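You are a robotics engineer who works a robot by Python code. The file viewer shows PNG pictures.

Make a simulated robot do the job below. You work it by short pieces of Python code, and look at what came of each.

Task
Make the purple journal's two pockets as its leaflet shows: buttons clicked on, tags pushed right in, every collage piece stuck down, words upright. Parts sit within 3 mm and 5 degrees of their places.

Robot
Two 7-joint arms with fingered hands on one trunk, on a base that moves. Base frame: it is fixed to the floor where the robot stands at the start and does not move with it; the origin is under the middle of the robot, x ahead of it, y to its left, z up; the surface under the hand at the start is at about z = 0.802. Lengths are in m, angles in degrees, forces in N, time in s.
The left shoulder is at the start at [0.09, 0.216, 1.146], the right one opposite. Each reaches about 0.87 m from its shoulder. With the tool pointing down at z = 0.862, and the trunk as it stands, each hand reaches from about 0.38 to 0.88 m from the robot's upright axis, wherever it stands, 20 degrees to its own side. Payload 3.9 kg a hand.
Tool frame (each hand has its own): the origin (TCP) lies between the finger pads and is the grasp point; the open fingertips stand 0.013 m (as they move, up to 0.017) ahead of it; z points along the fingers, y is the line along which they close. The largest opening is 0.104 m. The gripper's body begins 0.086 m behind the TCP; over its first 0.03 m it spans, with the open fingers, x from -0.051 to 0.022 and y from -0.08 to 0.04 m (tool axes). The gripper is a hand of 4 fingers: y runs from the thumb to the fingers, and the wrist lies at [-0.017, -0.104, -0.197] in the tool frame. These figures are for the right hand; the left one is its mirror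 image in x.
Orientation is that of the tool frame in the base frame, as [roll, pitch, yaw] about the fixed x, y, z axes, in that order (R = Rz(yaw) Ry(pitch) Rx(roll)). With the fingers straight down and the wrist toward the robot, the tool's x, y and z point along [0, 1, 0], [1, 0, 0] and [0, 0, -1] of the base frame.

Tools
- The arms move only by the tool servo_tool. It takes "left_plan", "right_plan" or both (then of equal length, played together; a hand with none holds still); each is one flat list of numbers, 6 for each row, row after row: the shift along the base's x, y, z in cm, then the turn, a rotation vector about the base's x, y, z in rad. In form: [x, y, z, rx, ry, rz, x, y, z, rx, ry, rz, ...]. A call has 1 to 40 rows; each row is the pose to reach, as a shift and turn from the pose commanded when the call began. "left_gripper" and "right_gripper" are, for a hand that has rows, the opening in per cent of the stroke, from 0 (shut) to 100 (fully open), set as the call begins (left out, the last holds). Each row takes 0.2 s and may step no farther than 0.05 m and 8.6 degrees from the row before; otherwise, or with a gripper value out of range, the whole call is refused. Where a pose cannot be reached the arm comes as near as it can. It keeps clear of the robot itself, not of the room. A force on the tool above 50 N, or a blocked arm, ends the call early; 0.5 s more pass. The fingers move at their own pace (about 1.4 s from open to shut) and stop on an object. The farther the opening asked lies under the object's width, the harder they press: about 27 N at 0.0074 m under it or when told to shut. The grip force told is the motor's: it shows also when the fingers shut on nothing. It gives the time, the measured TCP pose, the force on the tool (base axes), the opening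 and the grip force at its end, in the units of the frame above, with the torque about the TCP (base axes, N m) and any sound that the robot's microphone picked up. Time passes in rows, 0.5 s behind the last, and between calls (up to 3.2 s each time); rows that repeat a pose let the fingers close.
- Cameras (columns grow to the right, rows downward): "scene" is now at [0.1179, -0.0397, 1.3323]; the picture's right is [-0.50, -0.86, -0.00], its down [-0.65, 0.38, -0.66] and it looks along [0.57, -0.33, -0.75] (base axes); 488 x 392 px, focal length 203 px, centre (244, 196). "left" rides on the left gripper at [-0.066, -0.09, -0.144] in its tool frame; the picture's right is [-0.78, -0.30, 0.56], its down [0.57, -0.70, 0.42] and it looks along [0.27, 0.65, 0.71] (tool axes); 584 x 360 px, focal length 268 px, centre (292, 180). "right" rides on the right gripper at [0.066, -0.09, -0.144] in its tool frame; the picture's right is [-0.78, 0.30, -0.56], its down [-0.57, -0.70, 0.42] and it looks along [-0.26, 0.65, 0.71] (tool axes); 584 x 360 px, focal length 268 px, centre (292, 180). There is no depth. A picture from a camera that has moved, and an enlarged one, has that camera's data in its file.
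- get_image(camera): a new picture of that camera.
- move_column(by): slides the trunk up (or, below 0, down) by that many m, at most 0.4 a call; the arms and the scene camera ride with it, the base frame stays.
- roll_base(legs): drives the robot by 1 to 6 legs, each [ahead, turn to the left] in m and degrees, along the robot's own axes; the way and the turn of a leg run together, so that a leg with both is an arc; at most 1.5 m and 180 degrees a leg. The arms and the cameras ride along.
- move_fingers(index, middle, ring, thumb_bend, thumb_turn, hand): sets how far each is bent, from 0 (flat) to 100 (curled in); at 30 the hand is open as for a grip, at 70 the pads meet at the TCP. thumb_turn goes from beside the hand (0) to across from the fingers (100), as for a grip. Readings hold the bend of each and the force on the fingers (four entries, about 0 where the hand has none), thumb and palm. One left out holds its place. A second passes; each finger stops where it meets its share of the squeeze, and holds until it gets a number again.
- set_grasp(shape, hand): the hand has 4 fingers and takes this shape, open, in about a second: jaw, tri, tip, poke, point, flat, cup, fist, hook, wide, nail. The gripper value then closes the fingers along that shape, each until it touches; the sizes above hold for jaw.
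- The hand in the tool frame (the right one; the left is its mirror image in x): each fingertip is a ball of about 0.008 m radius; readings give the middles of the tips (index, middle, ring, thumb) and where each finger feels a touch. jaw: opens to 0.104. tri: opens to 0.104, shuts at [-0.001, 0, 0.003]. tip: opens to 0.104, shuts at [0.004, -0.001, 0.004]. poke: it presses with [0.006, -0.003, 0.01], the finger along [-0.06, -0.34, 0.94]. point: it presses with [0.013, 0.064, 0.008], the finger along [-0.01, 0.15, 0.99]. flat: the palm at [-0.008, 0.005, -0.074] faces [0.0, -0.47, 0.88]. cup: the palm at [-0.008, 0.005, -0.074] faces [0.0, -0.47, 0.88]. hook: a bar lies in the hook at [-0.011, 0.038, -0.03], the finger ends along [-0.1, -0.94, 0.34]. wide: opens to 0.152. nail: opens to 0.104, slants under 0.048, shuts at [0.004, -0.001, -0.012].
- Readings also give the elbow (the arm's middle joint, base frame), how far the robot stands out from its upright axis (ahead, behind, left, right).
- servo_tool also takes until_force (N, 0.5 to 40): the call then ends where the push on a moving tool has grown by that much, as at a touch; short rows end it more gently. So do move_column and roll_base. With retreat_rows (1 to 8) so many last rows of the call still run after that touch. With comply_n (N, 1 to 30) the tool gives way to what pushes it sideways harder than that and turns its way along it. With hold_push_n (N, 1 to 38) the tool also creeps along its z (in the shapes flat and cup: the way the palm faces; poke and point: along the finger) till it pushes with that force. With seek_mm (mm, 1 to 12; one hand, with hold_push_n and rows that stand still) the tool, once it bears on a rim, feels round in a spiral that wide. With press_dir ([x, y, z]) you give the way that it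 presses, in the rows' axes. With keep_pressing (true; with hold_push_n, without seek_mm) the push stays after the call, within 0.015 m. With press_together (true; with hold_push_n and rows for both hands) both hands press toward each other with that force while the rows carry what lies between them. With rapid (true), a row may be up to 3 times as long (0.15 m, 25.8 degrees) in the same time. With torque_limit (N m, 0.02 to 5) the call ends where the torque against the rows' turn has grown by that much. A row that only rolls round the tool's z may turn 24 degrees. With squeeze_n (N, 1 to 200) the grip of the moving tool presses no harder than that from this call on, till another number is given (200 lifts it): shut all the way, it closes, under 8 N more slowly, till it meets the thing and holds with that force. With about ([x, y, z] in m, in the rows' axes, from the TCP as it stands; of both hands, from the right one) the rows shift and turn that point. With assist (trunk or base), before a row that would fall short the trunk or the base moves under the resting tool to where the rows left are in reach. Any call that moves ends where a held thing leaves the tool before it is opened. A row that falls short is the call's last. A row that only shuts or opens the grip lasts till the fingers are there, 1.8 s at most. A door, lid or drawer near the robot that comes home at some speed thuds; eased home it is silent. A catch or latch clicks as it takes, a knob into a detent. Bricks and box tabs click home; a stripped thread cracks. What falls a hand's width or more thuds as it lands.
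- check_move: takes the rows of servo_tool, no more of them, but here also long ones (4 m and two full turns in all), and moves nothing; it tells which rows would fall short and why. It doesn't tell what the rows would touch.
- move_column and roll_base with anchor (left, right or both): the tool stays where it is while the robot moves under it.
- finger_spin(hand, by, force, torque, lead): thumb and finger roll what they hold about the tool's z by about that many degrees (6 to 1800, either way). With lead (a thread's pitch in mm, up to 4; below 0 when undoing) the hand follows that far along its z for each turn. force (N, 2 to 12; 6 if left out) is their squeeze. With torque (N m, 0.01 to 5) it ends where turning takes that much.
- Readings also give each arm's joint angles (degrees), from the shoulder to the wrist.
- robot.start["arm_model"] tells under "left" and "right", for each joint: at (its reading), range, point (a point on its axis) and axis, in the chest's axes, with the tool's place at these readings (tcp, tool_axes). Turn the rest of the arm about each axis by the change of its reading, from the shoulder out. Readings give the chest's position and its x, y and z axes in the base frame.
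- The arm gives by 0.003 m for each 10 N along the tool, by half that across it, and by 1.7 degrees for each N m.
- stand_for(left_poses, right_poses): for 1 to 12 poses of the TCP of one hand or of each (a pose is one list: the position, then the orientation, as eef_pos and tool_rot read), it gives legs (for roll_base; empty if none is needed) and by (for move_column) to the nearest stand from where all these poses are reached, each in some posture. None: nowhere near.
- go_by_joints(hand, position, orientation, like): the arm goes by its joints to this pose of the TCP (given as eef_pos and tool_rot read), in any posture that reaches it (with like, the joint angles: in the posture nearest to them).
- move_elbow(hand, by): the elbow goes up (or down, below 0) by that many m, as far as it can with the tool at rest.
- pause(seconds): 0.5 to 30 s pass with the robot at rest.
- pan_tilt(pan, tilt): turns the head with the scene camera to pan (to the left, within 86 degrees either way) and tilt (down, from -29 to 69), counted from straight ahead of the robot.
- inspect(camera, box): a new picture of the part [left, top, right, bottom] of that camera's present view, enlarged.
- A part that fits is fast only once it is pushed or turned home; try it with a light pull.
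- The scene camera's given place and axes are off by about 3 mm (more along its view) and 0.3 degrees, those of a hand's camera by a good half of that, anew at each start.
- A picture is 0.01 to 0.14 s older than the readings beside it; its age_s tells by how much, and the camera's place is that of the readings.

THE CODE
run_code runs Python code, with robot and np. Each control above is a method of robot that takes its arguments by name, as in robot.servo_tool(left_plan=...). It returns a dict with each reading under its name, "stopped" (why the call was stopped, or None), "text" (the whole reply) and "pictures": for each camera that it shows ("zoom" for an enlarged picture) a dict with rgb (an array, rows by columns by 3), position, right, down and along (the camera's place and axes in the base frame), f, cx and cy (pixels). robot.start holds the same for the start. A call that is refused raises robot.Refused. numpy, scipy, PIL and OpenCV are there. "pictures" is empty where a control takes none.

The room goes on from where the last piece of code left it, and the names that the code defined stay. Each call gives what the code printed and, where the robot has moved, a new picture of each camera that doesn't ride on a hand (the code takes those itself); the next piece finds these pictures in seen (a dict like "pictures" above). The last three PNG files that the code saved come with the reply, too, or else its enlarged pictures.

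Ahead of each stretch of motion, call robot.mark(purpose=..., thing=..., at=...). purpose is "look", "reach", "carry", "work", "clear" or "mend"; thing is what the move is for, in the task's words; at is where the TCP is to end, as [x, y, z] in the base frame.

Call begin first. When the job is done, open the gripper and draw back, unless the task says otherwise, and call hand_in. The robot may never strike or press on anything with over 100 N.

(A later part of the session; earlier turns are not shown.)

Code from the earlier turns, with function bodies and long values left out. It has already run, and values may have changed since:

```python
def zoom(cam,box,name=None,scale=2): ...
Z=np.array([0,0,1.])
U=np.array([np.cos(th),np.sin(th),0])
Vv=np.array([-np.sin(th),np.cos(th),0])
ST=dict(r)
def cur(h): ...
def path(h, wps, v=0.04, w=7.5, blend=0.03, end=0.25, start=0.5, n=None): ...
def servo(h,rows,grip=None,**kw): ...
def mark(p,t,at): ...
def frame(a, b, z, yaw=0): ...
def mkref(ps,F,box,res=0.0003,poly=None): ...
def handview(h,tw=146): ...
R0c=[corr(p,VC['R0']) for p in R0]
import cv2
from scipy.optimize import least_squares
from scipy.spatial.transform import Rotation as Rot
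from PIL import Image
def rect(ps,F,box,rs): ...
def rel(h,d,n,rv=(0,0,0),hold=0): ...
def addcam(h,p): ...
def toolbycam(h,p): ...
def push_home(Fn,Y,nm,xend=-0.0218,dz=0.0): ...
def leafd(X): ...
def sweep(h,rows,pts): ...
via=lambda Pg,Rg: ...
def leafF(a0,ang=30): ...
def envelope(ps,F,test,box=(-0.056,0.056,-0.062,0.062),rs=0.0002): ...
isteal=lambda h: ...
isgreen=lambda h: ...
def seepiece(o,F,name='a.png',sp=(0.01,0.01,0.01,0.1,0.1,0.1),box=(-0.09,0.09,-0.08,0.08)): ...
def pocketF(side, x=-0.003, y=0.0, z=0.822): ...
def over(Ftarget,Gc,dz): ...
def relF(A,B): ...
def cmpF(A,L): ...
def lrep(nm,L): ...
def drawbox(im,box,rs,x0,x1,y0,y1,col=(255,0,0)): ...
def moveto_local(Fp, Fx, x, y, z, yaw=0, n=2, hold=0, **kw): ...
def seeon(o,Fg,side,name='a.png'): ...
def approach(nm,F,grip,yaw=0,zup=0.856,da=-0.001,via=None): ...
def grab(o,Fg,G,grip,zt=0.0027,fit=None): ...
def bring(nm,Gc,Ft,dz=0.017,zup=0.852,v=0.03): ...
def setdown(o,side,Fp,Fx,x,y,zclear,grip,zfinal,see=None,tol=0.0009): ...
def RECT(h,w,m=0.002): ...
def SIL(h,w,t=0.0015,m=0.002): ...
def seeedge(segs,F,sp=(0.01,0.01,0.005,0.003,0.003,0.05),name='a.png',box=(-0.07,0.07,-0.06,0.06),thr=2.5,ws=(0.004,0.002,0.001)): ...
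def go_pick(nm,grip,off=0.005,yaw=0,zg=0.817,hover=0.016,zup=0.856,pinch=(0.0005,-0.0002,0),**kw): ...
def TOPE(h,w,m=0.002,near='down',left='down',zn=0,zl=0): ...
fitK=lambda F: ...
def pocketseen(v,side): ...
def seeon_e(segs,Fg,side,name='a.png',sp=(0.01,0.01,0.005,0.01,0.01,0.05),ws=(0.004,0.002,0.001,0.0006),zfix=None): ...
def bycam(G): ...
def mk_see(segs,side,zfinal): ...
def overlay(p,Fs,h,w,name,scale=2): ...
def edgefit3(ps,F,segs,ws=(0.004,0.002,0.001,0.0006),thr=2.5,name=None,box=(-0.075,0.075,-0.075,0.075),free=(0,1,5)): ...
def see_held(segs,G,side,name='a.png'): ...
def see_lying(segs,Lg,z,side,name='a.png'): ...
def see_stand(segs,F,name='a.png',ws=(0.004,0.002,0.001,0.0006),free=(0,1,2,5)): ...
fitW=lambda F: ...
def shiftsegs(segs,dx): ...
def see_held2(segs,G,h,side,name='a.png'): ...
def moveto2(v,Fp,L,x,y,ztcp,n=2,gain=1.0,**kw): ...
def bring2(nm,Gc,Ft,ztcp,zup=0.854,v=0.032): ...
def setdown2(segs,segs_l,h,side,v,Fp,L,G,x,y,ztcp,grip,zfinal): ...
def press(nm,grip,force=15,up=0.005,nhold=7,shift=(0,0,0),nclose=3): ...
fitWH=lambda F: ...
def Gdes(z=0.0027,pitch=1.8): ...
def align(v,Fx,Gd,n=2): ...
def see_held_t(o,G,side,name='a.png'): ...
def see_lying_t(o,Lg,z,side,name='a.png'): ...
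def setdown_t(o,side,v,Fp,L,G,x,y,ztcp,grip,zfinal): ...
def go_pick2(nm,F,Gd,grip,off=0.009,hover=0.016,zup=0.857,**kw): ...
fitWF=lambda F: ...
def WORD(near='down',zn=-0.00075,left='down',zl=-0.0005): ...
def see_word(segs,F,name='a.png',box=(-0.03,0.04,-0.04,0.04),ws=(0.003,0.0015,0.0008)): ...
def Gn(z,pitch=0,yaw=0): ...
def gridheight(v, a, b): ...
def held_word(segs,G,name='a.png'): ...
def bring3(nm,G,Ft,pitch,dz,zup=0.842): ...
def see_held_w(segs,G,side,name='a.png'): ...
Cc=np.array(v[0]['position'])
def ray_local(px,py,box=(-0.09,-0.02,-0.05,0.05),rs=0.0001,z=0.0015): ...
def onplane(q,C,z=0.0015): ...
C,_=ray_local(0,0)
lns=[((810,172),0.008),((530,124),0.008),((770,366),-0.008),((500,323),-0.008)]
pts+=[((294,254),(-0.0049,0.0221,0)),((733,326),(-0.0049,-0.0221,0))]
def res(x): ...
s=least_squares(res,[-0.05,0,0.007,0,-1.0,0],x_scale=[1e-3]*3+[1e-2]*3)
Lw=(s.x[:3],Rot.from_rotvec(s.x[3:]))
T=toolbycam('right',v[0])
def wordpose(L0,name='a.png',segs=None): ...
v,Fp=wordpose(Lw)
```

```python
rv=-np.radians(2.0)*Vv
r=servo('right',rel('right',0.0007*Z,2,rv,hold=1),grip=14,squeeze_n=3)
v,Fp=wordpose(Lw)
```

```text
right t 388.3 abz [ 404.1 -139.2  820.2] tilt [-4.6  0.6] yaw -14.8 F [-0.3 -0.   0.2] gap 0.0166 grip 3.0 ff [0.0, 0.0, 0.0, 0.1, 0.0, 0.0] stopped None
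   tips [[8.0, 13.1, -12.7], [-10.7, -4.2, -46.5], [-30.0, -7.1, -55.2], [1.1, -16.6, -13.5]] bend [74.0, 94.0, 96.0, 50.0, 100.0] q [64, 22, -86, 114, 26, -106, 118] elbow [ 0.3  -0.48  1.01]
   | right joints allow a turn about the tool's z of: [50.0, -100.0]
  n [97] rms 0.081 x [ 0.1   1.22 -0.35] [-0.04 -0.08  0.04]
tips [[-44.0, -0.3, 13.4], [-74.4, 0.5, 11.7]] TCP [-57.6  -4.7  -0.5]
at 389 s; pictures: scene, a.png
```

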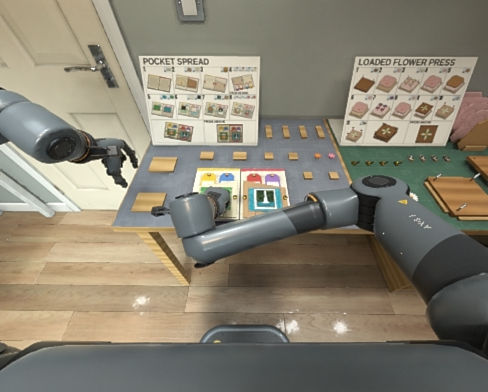

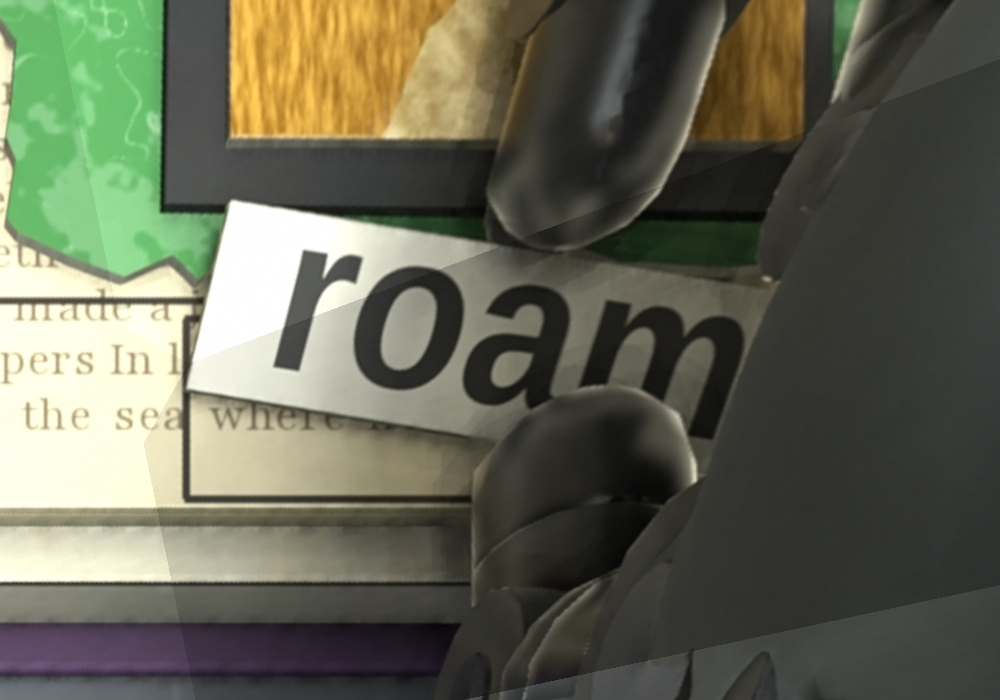

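```python
rows=np.array([np.r_[(0.0004*U-0.0012*Z)*100,0,0,0],np.r_[(0.001*U-0.0023*Z)*100,0,0,0],np.r_[(0.001*U-0.0025*Z)*100,0,0,0],np.r_[(0.001*U-0.0025*Z)*100,0,0,0]])
r=servo('right',rows,grip=0,squeeze_n=3)
print([l for l in ST['text'].split('\n') if 'right_touch' in l])
v,Fp=wordpose(Lw)
```

```text
right t 390.1 abz [ 405.3 -138.4  817.7] tilt [-4.6  0.6] yaw -14.8 F [-0.   0.3  2.2] gap 0.0009 grip 3.1 ff [0.1, 0.0, 0.0, 0.0, 1.3, 0.1] stopped None
   tips [[7.8, 7.9, -11.2], [-11.5, -2.9, -45.5], [-29.8, -7.8, -53.8], [-0.1, -6.7, -12.3]] bend [75.0, 93.0, 95.0, 56.0, 100.0] q [64, 21, -86, 113, 25, -105, 118] elbow [ 0.3  -0.48  1.01]
   | right joints allow a turn about the tool's z of: [50.0, -100.0]
['right_touch: [-, -, -, [0.0041, -0.0063, -0.0047]]']
  n [101] rms 0.078 x [0.52 0.86 1.5 ] [-0.05 -0.08 -0.04]
tips [[-47.5, 0.9, 9.2], [-63.7, -3.1, 9.0]] TCP [-56.2  -4.7  -2.7]
at 390 s; pictures: scene, a.png
```

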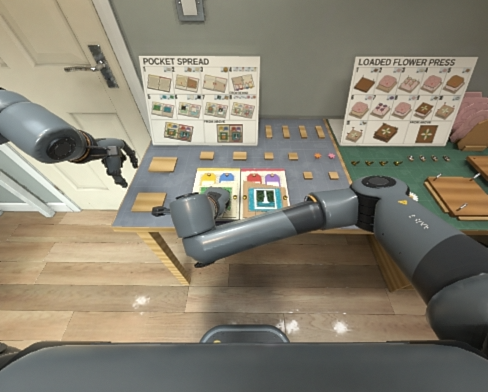

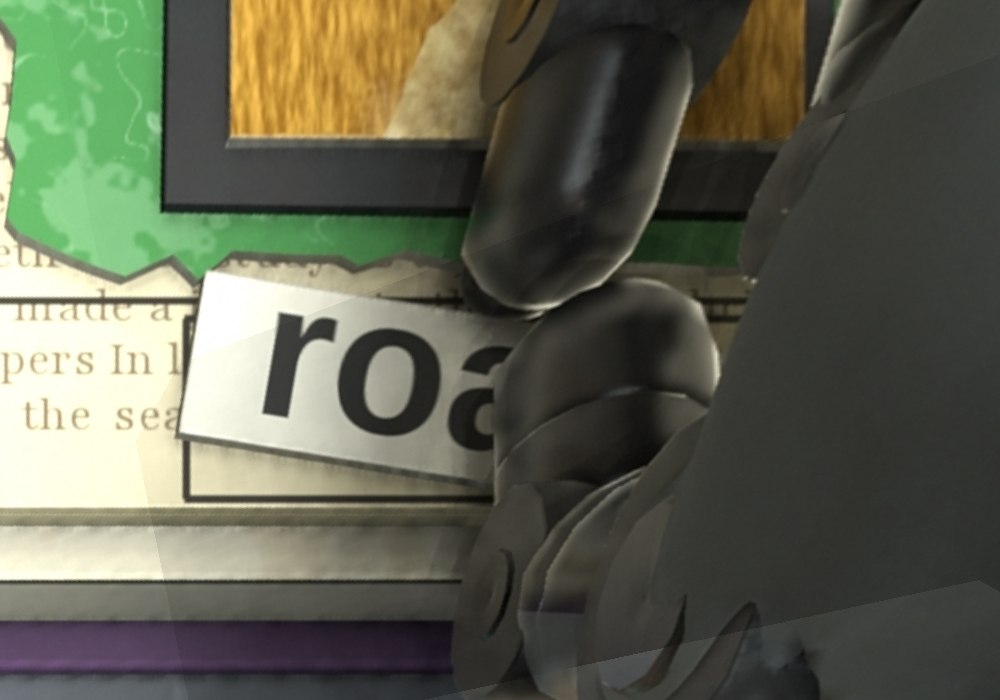

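```python
WL=[((0.008,0.028),(0.008,-0.028),'step'),((-0.008,0.028),(-0.008,-0.028),'down',0),((0.007,0.03),(0.002,0.03),'step'),((0.002,0.03),(-0.002,0.03),'step'),((-0.002,0.03),(-0.007,0.03),'step')]
v0=Vt_roam=None
oR=mkref(R0c,frame(0.4762,-0.4486,0.8138,-0.2),(-0.011,0.011,-0.033,0.033),res=0.0001,poly=[[(-0.0075,0.029),(0.0075,0.029),(0.0075,-0.029),(-0.0075,-0.029)]])
RIM=rect(R0c,frame(0.4762,-0.4486,0.8138,-0.2),(-0.008,0.008,-0.03,0.03),0.0001)
def wordfit(v,Fp,L0,tmpl,ycut=(0.029,0.003),z=0.0015,name=None):
    # letters' template against the picture, for x, y and yaw on the pocket
    c0=int((0.03-ycut[0])/0.0001); c1=int((0.03-ycut[1])/0.0001); t=tmpl[8:-8,c0:c1].mean(2).astype(np.float32); t=t-cv2.GaussianBlur(t,(0,0),25)
    L=(np.array([L0[0][0],L0[0][1],z]),Rot.from_euler('z',L0[1].as_euler('xyz')[2]))
    for rng,st in ((6,1.5),(1.5,0.3),(0.3,0.1)):
        m=0.005 if rng>2 else 0.0012; box=(-0.008-m,0.008+m,-0.03-m,0.03+m); big=rect(v,cmpF(Fp,L),box,0.0001).mean(2).astype(np.float32); big=big-cv2.GaussianBlur(big,(0,0),25); best=None; k=int(round(m/0.0001)); cen=((big.shape[1]-1)/2,(big.shape[0]-1)/2)
        for a in np.arange(-rng,rng+1e-6,st):
            im=cv2.warpAffine(big,cv2.getRotationMatrix2D(cen,-a,1),big.shape[::-1]); cc=cv2.matchTemplate(im[8:-8,c0:c1+2*k],t,cv2.TM_CCOEFF_NORMED); _,mx,_,loc=cv2.minMaxLoc(cc)
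            if best is None or mx>best[0]: best=(mx,a,loc)
        mx,a,loc=best; Rn=Rot.from_euler('z',a,degrees=True)
        L=cmpF(L,(Rn.apply([-(loc[1]-k)*0.0001,-(loc[0]-k)*0.0001,0]),Rn))
    print('ncc %.2f'%mx,end=' '); lrep('word',L)
    if name:
        im=rect(v,(Fp[0]+z*Z,Fp[1]),(-0.09,-0.02,-0.05,0.05),0.0001); Q=L[0]+L[1].apply([[0.008,0.03,0],[0.008,-0.03,0],[-0.008,-0.03,0],[-0.008,0.03,0]])
        cv2.polylines(im,[np.round(np.c_[(0.05-Q[:,1])/0.0001,(-0.02-Q[:,0])/0.0001]).astype(np.int32)],True,(255,0,0),1); Image.fromarray(im).save(name)
    return L
Lr=wordfit(v,Fp,(np.array([-0.060,0.0015,0]),Rot.from_euler('z',-9,degrees=True)),RIM,name='b.png')
mark('mend','word roam',cur('right')[0])
r=servo('right',rel('right',-0.0016*Vv-0.0006*U,2))
print([l for l in ST['text'].split('\n') if 'right_touch' in l])
v,Fp=wordpose(Lw); Lr=wordfit(v,Fp,Lr,RIM,name='a.png')
```

```text
ncc 0.95 word [-60.06   1.11   1.5 ] [ 0.   0.  -9.7]
right t 390.9 abz [ 404.2 -140.9  817.1] tilt [-4.6  0.6] yaw -14.8 F [-0.5 -0.2 -0.1] gap 0.0002 grip 2.8 ff [0.1, 0.0, 0.0, 0.1, 0.0, 0.0] stopped None
   tips [[8.3, 5.9, -12.6], [-10.9, -3.0, -51.1], [-30.3, -6.0, -59.3], [1.0, -7.4, -14.2]] bend [76.0, 97.0, 99.0, 55.0, 100.0] q [64, 22, -86, 114, 25, -105, 118] elbow [ 0.3  -0.48  1.01]
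   | right joints allow a turn about the tool's z of: [50.0, -100.0]
[]
  n [108] rms 0.075 x [ 0.15 -0.67  1.12] [-0.01  0.02 -0.06]
tips [[-50.2, 0.1, 10.1], [-65.0, -3.7, 10.5]] TCP [-56.9  -6.5  -3. ]
ncc 0.97 word [-60.05   1.21   1.5 ] [ 0.   0.  -9.2]
at 391 s; pictures: scene, b.png, a.png
```

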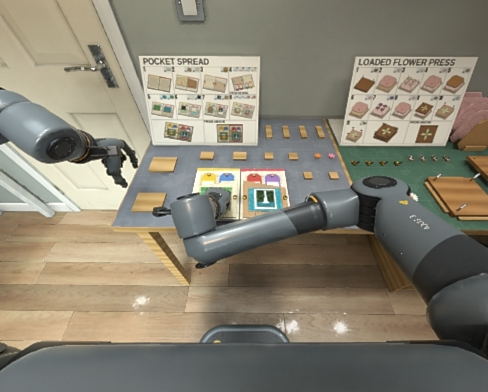

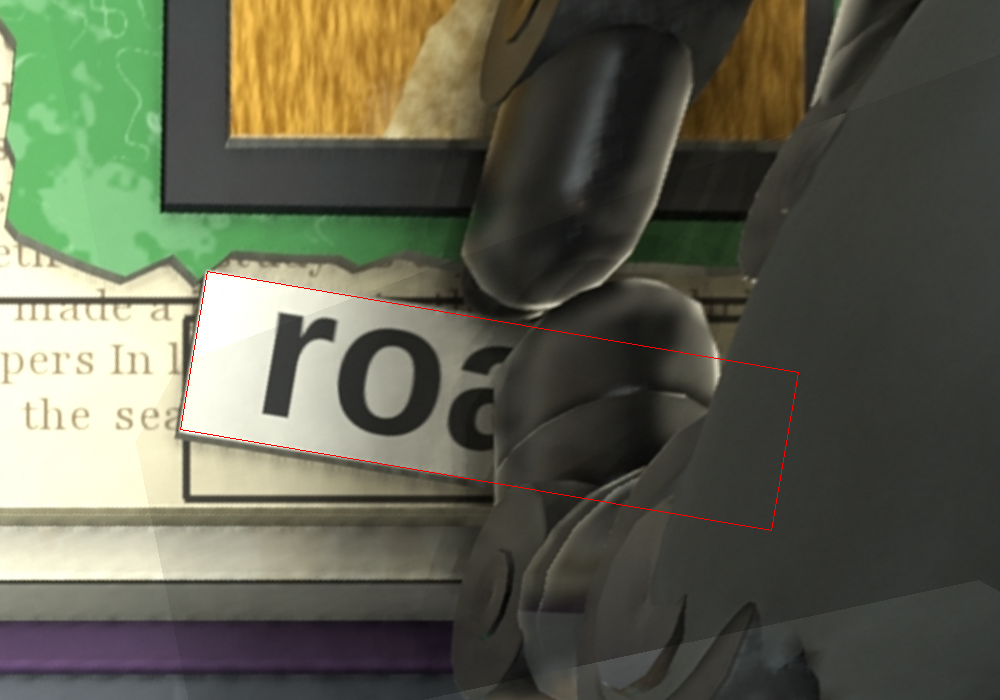

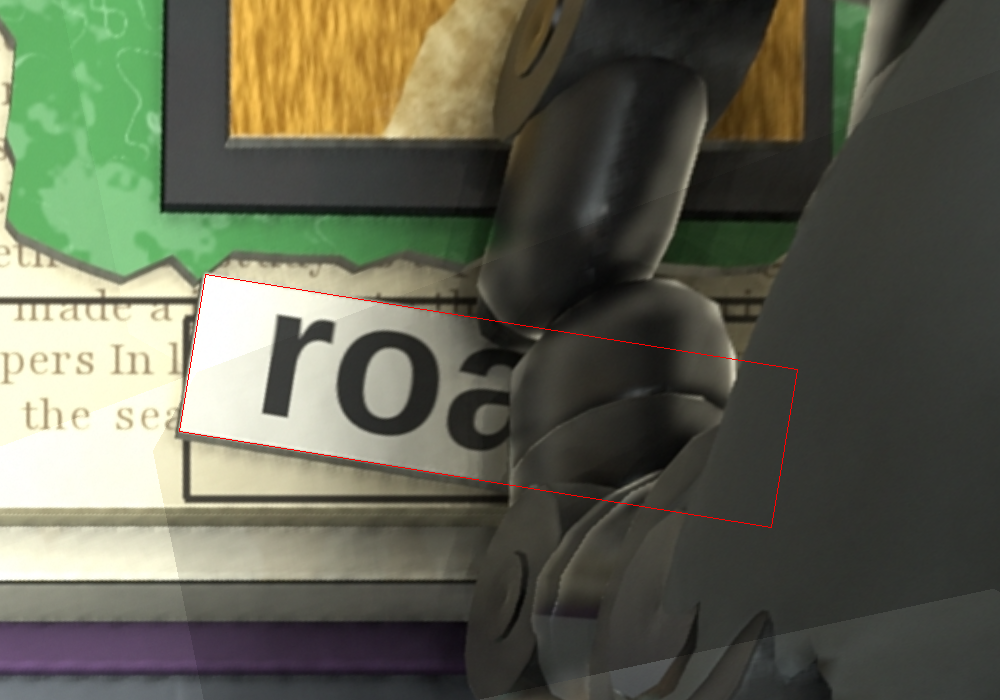

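```python
def tipP(v,Fp,i=0):
    T=toolbycam('right',v[0]); return relF(Fp,(T[0]+T[1].apply(ST['right_fingertips'][i]),T[1]))[0]
tp=tipP(v,Fp); tgt=Lr[0]+Lr[1].apply([0,-0.021,0]); d=Fp[1].apply([tgt[0]-tp[0],tgt[1]-tp[1],0]); print(tp*1000,tgt*1000)
mark('mend','word roam',cur('right')[0]+d)
rows=np.array([np.r_[(0.1*d+0.0025*Z)*100,0,0,0],np.r_[(0.6*d+0.003*Z)*100,0,0,0],np.r_[(d+0.0015*Z)*100,0,0,0]])
r=servo('right',rows)
r=servo('right',rel('right',[0,0,0],3),hold_push_n=1.5)
print([l for l in ST['text'].split('\n') if 'right_touch' in l or 'right_mean' in l])
v,Fp=wordpose(Lw); Lr=wordfit(v,Fp,Lr,RIM,name='a.png')
```

```text
[-50.17509459   0.07893606  10.14990828] [-63.40288953 -19.5243       1.5       ]
right t 391.9 abz [ 390.4 -162.   819.3] tilt [-4.7  0.6] yaw -14.8 F [ 1.  -0.3  0. ] gap 0.0002 grip 2.8 ff [0.0, 0.0, 0.0, 0.0, 0.1, 0.0] stopped None
   tips [[8.3, 5.9, -12.6], [-10.2, -2.9, -52.3], [-29.7, -6.5, -59.9], [1.0, -7.4, -14.2]] bend [76.0, 97.0, 99.0, 55.0, 100.0] q [63, 25, -87, 119, 24, -106, 119] elbow [ 0.3  -0.5   1.01]
   | right joints allow a turn about the tool's z of: [50.0, -100.0]
right t 392.7 abz [ 391.4 -161.7  817.3] tilt [-4.6  0.6] yaw -14.8 F [-0.2  0.3  0.1] gap 0.0002 grip 3.1 ff [0.1, 0.0, 0.0, 0.1, 0.0, 0.0] stopped None
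   tips [[8.3, 5.9, -12.6], [-10.2, -2.9, -52.3], [-29.7, -6.5, -59.9], [1.0, -7.4, -14.2]] bend [76.0, 97.0, 99.0, 55.0, 100.0] q [63, 25, -87, 119, 24, -106, 119] elbow [ 0.3  -0.5   1.01]
   | right joints allow a turn about the tool's z of: [50.0, -100.0]
['right_mean force: [-0.08, 0.17, -0.37]']
  n [144] rms 0.08 x [ 0.1  -0.34  0.34] [-0.1  -0.02 -0.  ]
tips [[-63.3, -20.1, 10.3], [-78.0, -23.8, 10.7]] TCP [-70.  -26.6  -2.9]
ncc 0.98 word [-60.14   1.22   1.5 ] [ 0.   0.  -9.4]
at 393 s; pictures: scene, a.png
```

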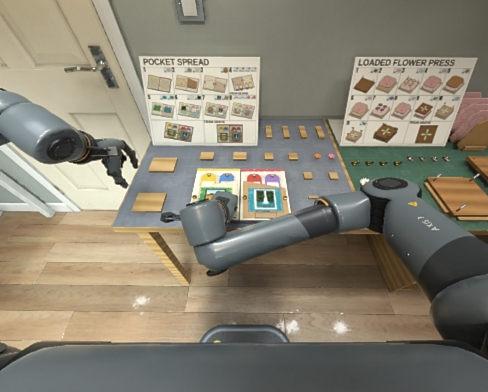

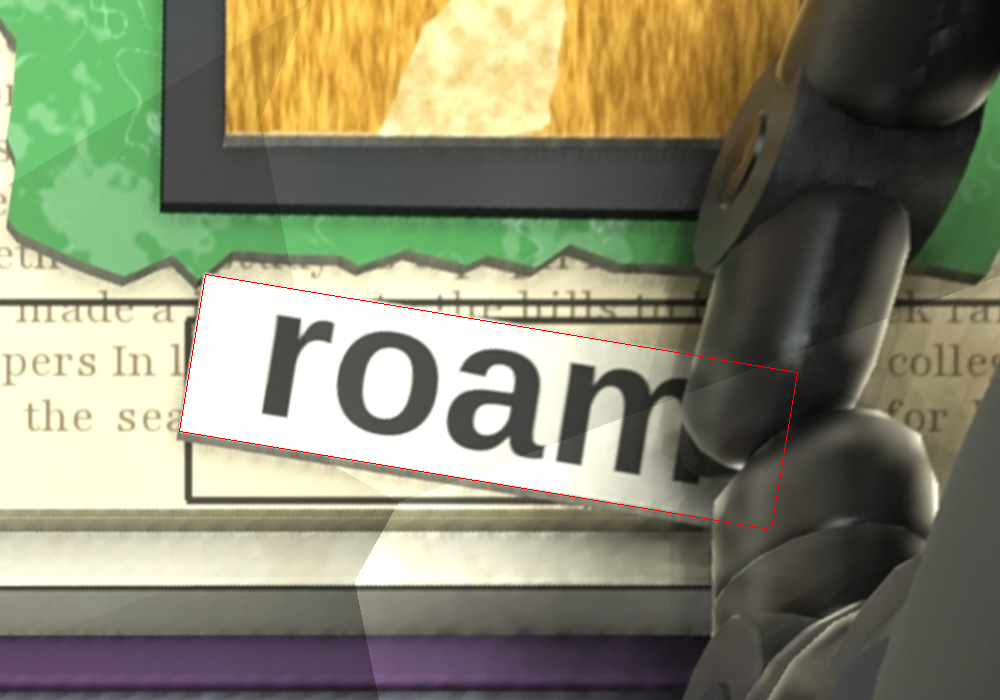

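```python
P,R=cur('right'); T=toolbycam('right',v[0]); piv=cmpF(Fp,Lr); piv=piv[0]+piv[1].apply([0,0.03,0]); arm=T[0]-piv; arm[2]=0
rows=[np.zeros(6)]*2
for k in (0.2,0.4,0.6,0.8,1.0):
    a=np.radians(9.0*k); rows.append(np.r_[(Rot.from_rotvec([0,0,a]).apply(arm)-arm)*100,0,0,a])
r=servo('right',np.array(rows),hold_push_n=1.5)
print([l for l in ST['text'].split('\n') if 'right_touch' in l or 'right_mean' in l])
v,Fp=wordpose(Lw); Lr=wordfit(v,Fp,(Lr[0]+[0.002,0,0],Rot.from_euler('z',-4.5,degrees=True)),RIM,name='a.png')
```

```text
right t 394.5 abz [ 399.6 -161.8  815.4] tilt [-4.8  1. ] yaw -5.9 F [-0.2 -0.1  1. ] gap 0.0002 grip 2.5 ff [0.0, 0.0, 0.0, 0.0, 2.1, 0.2] stopped None
   tips [[8.3, 5.9, -12.6], [-10.2, -2.9, -52.3], [-29.7, -6.5, -59.9], [1.3, -6.2, -15.3]] bend [76.0, 97.0, 99.0, 55.0, 100.0] q [64, 30, -88, 121, 22, -98, 112] elbow [ 0.3  -0.52  1.02]
   | right joints allow a turn about the tool's z of: [60.0, -90.0]
['right_touch: [-, -, -, [0.0039, -0.0052, -0.009]]']
  n [124] rms 0.073 x [0.94 0.4  1.35] [-0.1  -0.   -0.01]
tips [[-56.0, -20.4, 9.2], [-68.9, -26.2, 10.8]] TCP [-61.6 -27.9  -4. ]
ncc 0.99 word [-60.07   1.22   1.5 ] [ 0.   0.  -9.3]
at 394 s; pictures: scene, a.png
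```

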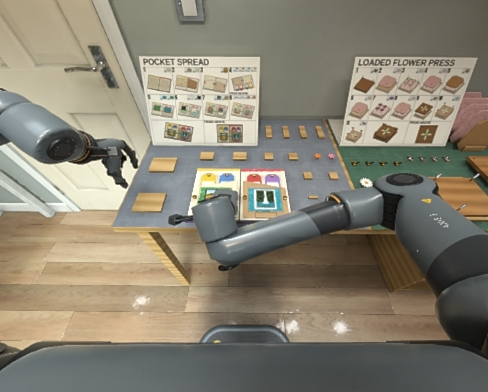

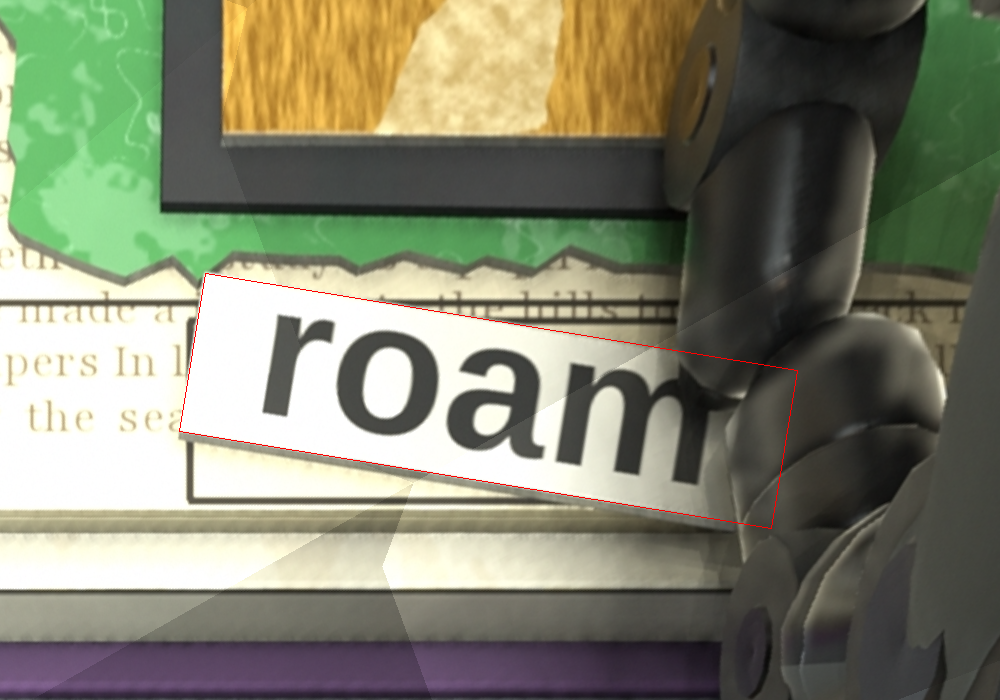

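```python
r=servo('right',rel('right',0.004*U,3))
print([l for l in ST['text'].split('\n') if 'right_touch' in l or 'right_mean' in l])
v,Fp=wordpose(Lw); Lr=wordfit(v,Fp,Lr,RIM,name='a.png')
```

```text
right t 395.4 abz [ 403.5 -161.9  816.1] tilt [-4.8  1. ] yaw -5.8 F [-0.9 -0.6  2.2] gap 0.0002 grip 3.1 ff [0.1, 0.1, 0.1, 0.0, 2.5, 0.0] stopped None
   tips [[8.3, 5.9, -12.6], [-10.2, -2.9, -52.3], [-29.7, -6.5, -59.9], [1.3, -6.2, -15.3]] bend [76.0, 97.0, 99.0, 55.0, 100.0] q [64, 30, -88, 120, 22, -98, 112] elbow [ 0.31 -0.52  1.02]
   | right joints allow a turn about the tool's z of: [60.0, -90.0]
['right_touch: [-, -, -, [0.005, -0.006, -0.0091]]']
  n [122] rms 0.083 x [ 1.38 -0.49 -0.77] [-0.03  0.06  0.05]
tips [[-52.3, -20.8, 9.2], [-65.2, -26.6, 10.8]] TCP [-57.9 -28.4  -4. ]
ncc 0.99 word [-60.07   1.22   1.5 ] [ 0.   0.  -9.3]
at 395 s; pictures: scene, a.png
```

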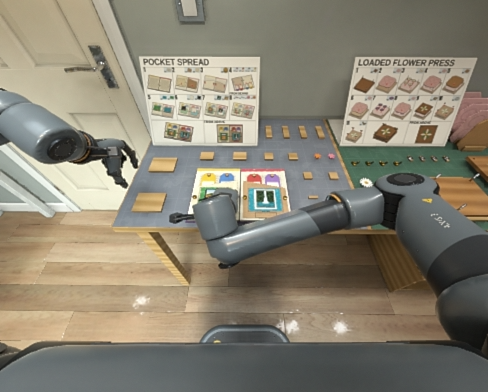

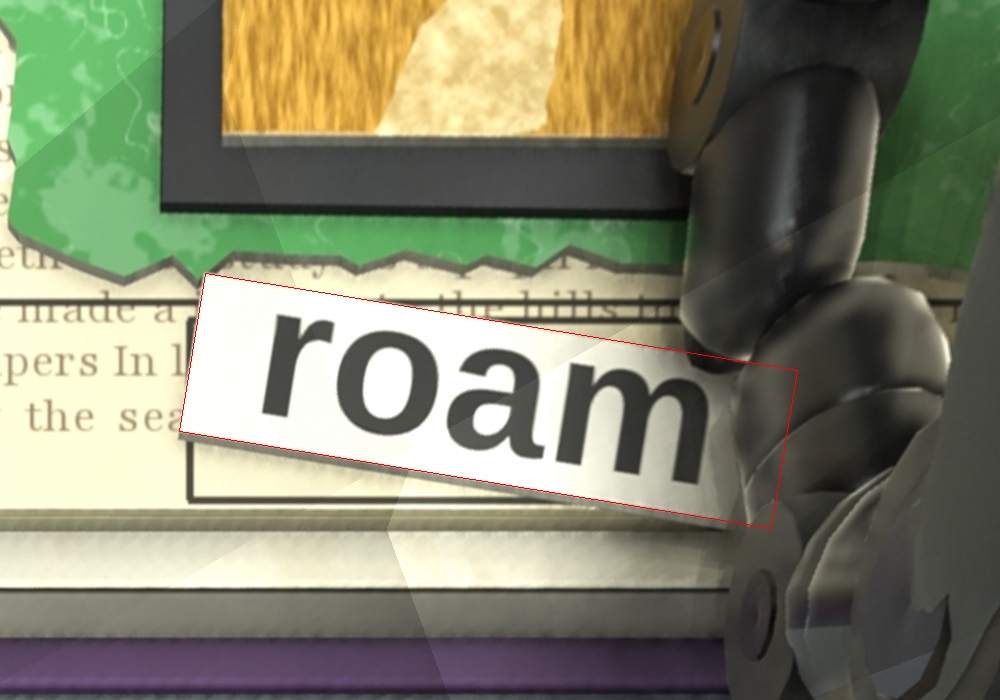

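```python
r=servo('right',np.array([np.r_[(0.002*Z-0.0005*U)*100,0,0,0],np.r_[(0.002*Z-0.0028*U+0.001*Vv)*100,0,0,0],np.r_[(0.002*Z-0.0028*U+0.001*Vv)*100,0,0,0]]),grip=13)
v,Fp=wordpose(Lw); Lr=wordfit(v,Fp,Lr,RIM,name='a.png')
```

```text
right t 396.4 abz [ 402.2 -161.   818. ] tilt [-4.8  1. ] yaw -5.9 F [-0.2  0.7  1.3] gap 0.0123 grip 0.0 ff [0.1, 0.0, 0.1, 0.0, 0.1, 0.1] stopped None
   tips [[8.2, 13.1, -12.1], [-10.8, -4.0, -46.3], [-30.6, -7.5, -53.6], [1.5, -15.6, -12.9]] bend [73.0, 93.0, 95.0, 50.0, 100.0] q [64, 30, -88, 121, 22, -98, 112] elbow [ 0.3  -0.52  1.02]
   | right joints allow a turn about the tool's z of: [60.0, -90.0]
  n [118] rms 0.072 x [-0.41 -0.3  -0.43] [ 0.02 -0.   -0.04]
tips [[-47.1, -20.0, 11.2], [-76.3, -23.9, 9.5]] TCP [-59.9 -26.7  -2.1]
ncc 0.99 word [-60.07   1.22   1.5 ] [ 0.   0.  -9.3]
at 396 s; pictures: scene, a.png
```

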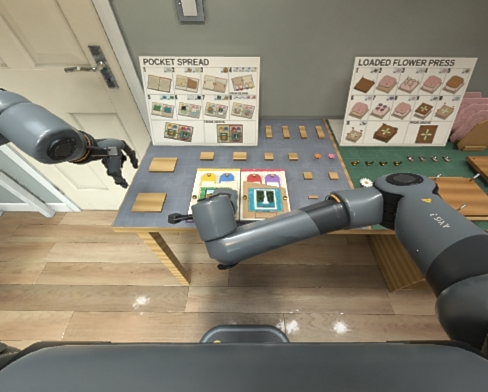

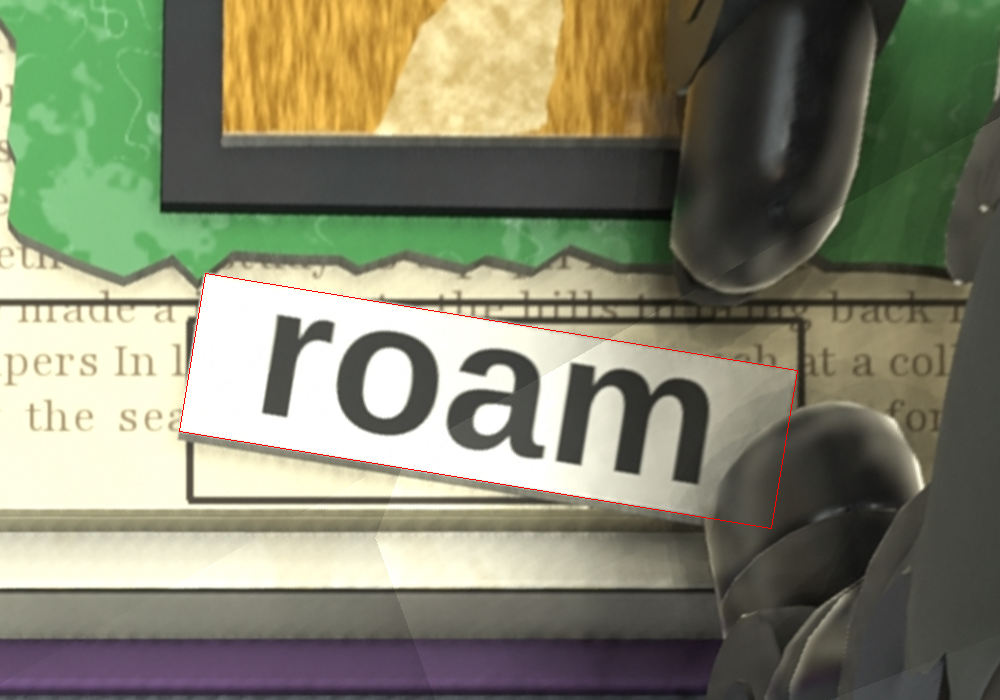

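```python
import inspect as _i
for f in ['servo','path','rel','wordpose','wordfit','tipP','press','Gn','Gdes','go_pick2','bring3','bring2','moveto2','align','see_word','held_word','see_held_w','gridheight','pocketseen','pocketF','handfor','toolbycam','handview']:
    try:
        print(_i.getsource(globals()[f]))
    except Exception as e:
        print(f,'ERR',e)
```

```text
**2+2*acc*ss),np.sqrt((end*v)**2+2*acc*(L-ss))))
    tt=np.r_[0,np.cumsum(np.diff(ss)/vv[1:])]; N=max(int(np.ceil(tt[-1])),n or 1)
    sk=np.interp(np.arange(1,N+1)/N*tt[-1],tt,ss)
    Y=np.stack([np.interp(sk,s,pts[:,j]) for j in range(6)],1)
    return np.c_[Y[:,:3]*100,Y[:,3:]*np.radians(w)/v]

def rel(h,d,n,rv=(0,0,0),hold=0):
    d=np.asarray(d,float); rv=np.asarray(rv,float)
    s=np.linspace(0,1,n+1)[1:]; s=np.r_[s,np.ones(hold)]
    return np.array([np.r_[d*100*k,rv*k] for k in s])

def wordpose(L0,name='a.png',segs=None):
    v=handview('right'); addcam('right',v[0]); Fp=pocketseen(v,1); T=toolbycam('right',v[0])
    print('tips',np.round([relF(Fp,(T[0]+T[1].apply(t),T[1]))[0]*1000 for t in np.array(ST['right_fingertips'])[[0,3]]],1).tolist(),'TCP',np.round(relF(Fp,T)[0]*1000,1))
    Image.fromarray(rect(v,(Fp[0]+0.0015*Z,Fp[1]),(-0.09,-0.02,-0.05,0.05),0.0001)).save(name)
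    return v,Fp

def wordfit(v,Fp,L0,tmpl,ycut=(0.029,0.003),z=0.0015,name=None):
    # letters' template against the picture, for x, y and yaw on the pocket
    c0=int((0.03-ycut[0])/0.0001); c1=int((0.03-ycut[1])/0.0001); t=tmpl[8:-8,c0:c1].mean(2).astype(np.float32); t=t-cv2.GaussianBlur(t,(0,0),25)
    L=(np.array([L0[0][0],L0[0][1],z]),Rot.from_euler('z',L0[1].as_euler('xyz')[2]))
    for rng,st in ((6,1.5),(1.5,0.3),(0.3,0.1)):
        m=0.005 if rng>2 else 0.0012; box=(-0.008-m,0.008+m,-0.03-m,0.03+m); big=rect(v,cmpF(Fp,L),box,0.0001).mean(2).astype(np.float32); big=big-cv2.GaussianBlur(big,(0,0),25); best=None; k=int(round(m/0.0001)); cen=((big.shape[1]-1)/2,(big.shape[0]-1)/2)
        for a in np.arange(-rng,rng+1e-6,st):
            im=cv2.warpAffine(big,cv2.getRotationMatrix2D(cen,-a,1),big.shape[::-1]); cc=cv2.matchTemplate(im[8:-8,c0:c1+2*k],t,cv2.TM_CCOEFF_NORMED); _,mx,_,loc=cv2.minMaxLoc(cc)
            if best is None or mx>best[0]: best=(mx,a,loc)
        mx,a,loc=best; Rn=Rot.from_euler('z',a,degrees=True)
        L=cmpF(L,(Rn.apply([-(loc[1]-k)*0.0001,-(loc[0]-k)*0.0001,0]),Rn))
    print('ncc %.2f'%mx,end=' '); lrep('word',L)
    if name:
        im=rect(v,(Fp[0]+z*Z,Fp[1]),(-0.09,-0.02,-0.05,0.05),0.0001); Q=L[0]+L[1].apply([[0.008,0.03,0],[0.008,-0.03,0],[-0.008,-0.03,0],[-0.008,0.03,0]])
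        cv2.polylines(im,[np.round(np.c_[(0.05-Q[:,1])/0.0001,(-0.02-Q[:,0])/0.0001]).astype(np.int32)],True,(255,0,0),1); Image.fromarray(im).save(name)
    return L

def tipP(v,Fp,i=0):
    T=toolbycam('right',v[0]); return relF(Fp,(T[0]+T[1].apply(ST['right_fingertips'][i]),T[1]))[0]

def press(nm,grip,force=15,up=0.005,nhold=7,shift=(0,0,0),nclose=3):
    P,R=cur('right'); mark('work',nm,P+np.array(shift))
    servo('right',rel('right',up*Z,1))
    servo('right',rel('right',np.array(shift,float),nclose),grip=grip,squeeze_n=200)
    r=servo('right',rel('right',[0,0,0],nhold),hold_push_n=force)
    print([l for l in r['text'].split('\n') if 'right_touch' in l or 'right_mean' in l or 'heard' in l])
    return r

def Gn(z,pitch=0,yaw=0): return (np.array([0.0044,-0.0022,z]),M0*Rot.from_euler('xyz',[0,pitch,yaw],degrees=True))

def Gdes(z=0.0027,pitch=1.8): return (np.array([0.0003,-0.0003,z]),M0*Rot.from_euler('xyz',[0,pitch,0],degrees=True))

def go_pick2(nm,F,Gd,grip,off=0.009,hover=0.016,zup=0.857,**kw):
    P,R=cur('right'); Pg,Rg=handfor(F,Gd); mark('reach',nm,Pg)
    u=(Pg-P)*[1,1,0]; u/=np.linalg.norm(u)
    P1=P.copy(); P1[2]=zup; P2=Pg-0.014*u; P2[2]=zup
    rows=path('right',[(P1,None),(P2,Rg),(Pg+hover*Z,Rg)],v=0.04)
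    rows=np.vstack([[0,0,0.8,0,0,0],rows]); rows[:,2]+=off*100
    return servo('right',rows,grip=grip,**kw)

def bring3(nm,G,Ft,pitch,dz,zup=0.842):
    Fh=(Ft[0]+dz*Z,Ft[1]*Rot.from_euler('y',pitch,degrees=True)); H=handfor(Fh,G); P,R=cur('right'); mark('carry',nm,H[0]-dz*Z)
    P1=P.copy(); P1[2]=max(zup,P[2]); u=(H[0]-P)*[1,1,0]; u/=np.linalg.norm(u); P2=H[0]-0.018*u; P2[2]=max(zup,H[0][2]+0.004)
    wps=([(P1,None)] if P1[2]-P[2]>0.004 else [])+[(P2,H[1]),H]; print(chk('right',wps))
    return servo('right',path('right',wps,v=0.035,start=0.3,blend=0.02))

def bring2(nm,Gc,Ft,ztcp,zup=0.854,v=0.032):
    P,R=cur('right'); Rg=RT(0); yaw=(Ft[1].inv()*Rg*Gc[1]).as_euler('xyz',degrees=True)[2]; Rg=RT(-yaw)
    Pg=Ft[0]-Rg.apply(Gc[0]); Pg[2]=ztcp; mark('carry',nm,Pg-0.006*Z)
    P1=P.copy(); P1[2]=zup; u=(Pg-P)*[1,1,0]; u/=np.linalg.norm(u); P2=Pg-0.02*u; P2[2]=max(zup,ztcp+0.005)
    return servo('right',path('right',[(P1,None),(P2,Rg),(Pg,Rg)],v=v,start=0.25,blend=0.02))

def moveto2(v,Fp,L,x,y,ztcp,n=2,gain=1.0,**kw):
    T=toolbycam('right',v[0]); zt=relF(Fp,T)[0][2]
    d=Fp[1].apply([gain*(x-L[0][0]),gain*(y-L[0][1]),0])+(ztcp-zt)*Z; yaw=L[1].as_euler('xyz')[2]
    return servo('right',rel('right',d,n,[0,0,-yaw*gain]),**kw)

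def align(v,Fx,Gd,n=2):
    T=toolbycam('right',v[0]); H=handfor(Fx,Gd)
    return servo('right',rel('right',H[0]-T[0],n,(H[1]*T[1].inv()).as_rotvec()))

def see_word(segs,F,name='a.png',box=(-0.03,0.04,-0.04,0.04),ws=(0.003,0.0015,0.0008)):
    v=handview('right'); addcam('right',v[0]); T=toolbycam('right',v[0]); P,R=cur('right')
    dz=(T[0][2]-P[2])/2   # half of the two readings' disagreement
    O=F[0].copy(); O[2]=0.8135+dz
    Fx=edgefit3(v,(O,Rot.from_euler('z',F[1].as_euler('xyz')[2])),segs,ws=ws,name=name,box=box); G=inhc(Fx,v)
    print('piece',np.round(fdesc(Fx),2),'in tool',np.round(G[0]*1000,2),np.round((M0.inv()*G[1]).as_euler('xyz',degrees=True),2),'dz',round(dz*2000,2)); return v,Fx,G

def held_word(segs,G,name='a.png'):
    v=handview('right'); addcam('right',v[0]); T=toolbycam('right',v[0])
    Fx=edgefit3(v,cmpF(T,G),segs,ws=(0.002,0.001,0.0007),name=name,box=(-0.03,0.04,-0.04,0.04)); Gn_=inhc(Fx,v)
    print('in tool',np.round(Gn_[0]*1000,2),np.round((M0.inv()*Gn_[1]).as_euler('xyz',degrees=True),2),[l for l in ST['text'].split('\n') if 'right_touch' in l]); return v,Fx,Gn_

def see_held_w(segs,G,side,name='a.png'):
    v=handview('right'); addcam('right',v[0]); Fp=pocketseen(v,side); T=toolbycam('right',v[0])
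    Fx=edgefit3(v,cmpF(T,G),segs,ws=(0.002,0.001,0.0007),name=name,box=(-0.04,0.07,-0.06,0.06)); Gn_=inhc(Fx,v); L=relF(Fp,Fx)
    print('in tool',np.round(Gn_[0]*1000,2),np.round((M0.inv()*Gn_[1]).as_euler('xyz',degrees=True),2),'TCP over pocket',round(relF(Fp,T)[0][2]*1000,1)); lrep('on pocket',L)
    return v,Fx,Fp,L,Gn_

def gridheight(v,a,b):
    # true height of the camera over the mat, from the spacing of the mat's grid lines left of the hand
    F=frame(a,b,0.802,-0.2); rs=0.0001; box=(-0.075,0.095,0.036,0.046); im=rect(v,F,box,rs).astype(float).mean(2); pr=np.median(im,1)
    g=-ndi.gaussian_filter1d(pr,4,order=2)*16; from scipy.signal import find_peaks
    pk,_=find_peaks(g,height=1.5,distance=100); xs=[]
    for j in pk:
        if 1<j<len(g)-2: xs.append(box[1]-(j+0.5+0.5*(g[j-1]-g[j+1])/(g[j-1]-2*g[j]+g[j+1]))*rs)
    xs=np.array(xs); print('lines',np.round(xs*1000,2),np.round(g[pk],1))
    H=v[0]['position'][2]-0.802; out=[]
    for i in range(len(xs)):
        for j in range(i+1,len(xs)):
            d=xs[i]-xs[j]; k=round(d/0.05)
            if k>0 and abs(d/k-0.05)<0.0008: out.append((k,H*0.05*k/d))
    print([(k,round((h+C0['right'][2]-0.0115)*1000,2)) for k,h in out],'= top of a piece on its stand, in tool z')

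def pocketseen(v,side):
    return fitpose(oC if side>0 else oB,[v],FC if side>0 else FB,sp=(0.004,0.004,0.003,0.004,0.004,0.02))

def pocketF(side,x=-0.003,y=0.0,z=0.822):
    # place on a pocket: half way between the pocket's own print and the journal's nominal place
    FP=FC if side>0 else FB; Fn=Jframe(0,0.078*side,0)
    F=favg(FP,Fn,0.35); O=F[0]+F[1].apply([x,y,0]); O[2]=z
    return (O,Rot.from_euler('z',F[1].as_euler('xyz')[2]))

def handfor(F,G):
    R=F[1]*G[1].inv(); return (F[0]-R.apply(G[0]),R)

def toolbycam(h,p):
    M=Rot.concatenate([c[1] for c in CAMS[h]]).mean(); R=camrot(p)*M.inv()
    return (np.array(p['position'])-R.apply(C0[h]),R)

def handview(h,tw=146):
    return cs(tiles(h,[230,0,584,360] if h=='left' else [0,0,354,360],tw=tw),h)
at 396 s; pictures: none, as the robot has not moved
```

```python
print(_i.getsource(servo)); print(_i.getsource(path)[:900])
v,Fp=wordpose(Lr,'a.png'); Lr=wordfit(v,Fp,Lr,RIM,name='b.png')
Image.fromarray(robot.get_image('right')['pictures']['right']['rgb']).resize((1168,720),Image.LANCZOS).save('c.png')
print(ST['text'])
```

```text
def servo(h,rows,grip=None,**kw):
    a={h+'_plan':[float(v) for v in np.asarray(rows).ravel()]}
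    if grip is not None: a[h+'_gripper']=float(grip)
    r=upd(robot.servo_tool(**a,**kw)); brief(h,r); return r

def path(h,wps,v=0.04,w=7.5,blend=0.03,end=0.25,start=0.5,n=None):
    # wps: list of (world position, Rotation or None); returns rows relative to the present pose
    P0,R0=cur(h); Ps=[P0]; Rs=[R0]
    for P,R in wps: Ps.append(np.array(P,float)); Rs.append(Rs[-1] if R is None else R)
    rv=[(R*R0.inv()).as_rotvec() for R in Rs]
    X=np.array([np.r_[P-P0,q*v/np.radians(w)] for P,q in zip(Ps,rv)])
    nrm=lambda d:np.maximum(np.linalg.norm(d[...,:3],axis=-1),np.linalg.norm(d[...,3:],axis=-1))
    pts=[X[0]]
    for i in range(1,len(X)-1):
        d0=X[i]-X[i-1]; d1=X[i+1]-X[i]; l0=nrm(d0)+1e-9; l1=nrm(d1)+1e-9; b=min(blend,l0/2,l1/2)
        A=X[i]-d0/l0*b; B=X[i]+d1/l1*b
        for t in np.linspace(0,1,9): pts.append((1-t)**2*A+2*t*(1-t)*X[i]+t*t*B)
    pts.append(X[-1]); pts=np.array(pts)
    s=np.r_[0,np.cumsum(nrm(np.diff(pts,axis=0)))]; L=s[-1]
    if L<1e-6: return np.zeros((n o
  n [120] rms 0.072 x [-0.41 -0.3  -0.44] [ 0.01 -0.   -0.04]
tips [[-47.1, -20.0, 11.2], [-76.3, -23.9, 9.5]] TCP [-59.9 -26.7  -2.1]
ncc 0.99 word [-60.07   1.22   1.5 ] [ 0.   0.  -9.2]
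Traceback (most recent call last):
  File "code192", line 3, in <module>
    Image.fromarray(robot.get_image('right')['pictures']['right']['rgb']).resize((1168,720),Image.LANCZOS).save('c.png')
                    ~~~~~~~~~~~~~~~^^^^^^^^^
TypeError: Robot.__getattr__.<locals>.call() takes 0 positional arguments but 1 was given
at 396 s; pictures: a.png, b.png
```

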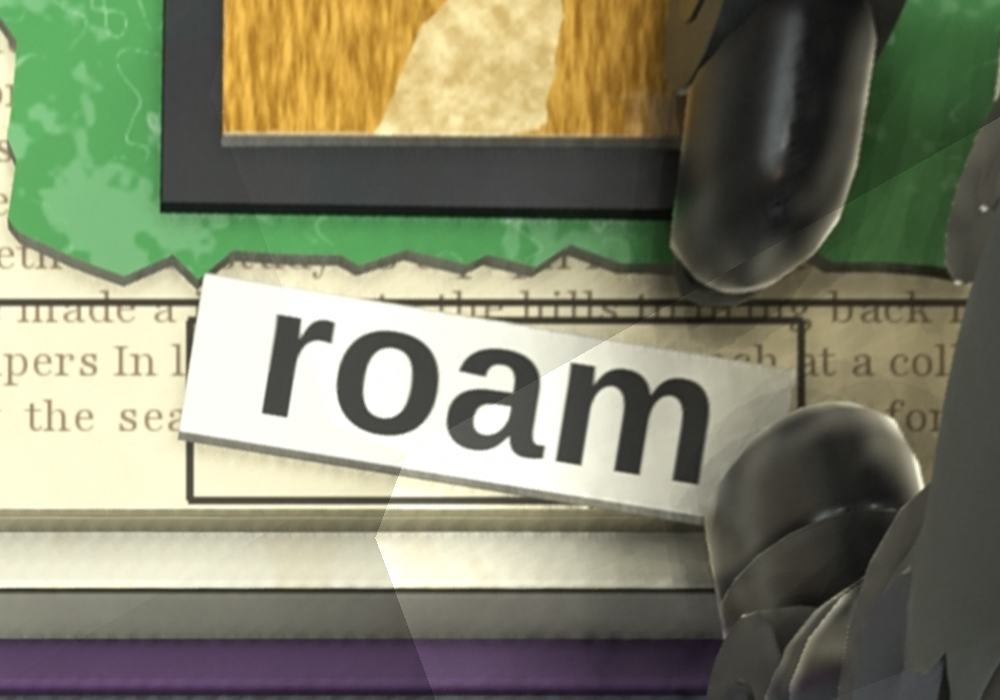

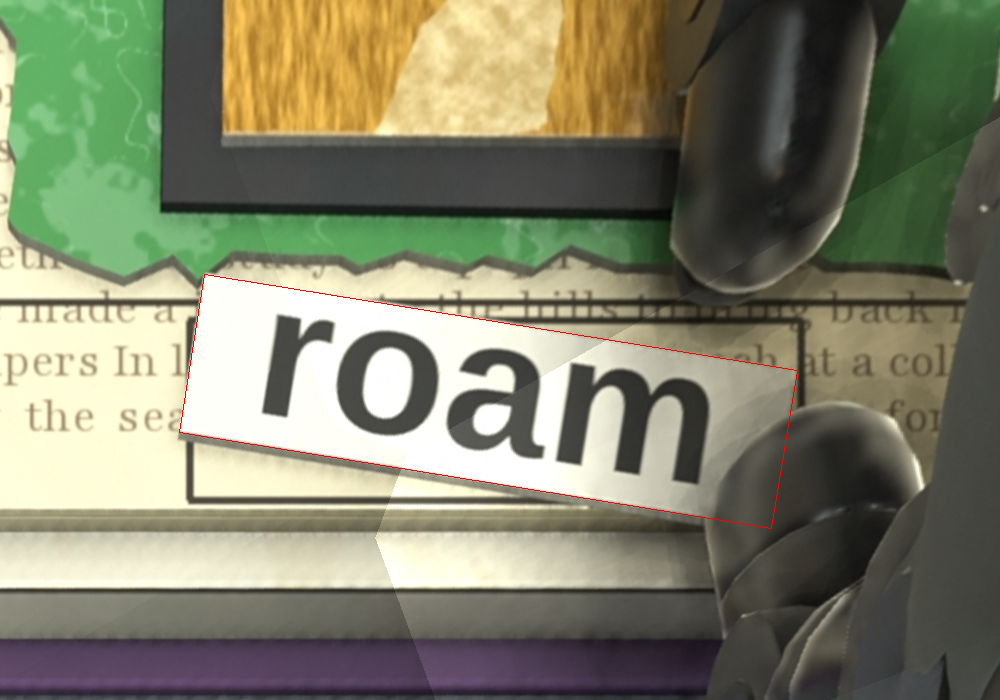

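```python
P,R=cur('right'); d=Fp[1].apply([-0.003,0,0]); mark('mend','roam',P+d-0.0023*Z)
r=servo('right',np.vstack([rel('right',d-0.0008*Z,1),rel('right',d-0.0008*Z,1,hold=3)]),hold_push_n=2,press_dir=[0,0,-1])
v,Fp=wordpose(Lr,'a.png'); Lr=wordfit(v,Fp,Lr,RIM)
print([l for l in r['text'].split('\n') if 'right_touch' in l or 'right_mean' in l or 'heard' in l or 'right_finger' in l])
```

```text
right t 397.7 abz [ 399.1 -161.5  815.9] tilt [-4.7  1. ] yaw -6.0 F [-0.3 -0.1  1.8] gap 0.0131 grip 0.0 ff [1.5, 0.1, 0.0, 0.1, 0.0, 0.1] stopped None
   tips [[8.2, 13.1, -12.1], [-10.8, -4.0, -46.3], [-30.6, -7.5, -53.6], [1.7, -15.2, -13.2]] bend [74.0, 93.0, 95.0, 50.0, 100.0] q [63, 30, -88, 121, 22, -98, 112] elbow [ 0.3  -0.52  1.02]
   | right joints allow a turn about the tool's z of: [60.0, -90.0]
  n [125] rms 0.077 x [ 0.9  -0.6   0.72] [-0.09 -0.02  0.01]
tips [[-50.3, -20.3, 8.5], [-79.0, -24.0, 7.2]] TCP [-63.  -27.   -4.8]
ncc 0.99 word [-60.07   1.22   1.5 ] [ 0.   0.  -9.3]
['right_mean force: [0.44, 0.08, 1.11]', 'right_finger_gap: 0.0131', 'right_finger forces: [1.5, 0.1, 0.0, 0.1, 0.0, 0.1]', 'right_fingertips: [[0.0082, 0.0131, -0.0121], [-0.0108, -0.004, -0.0463], [-0.0306, -0.0075, -0.0536], [0.0017, -0.0152, -0.0132]]', 'right_touch: [[0.0124, 0.0066, -0.0052], -, -, -]']
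at 398 s; pictures: scene, a.png
```

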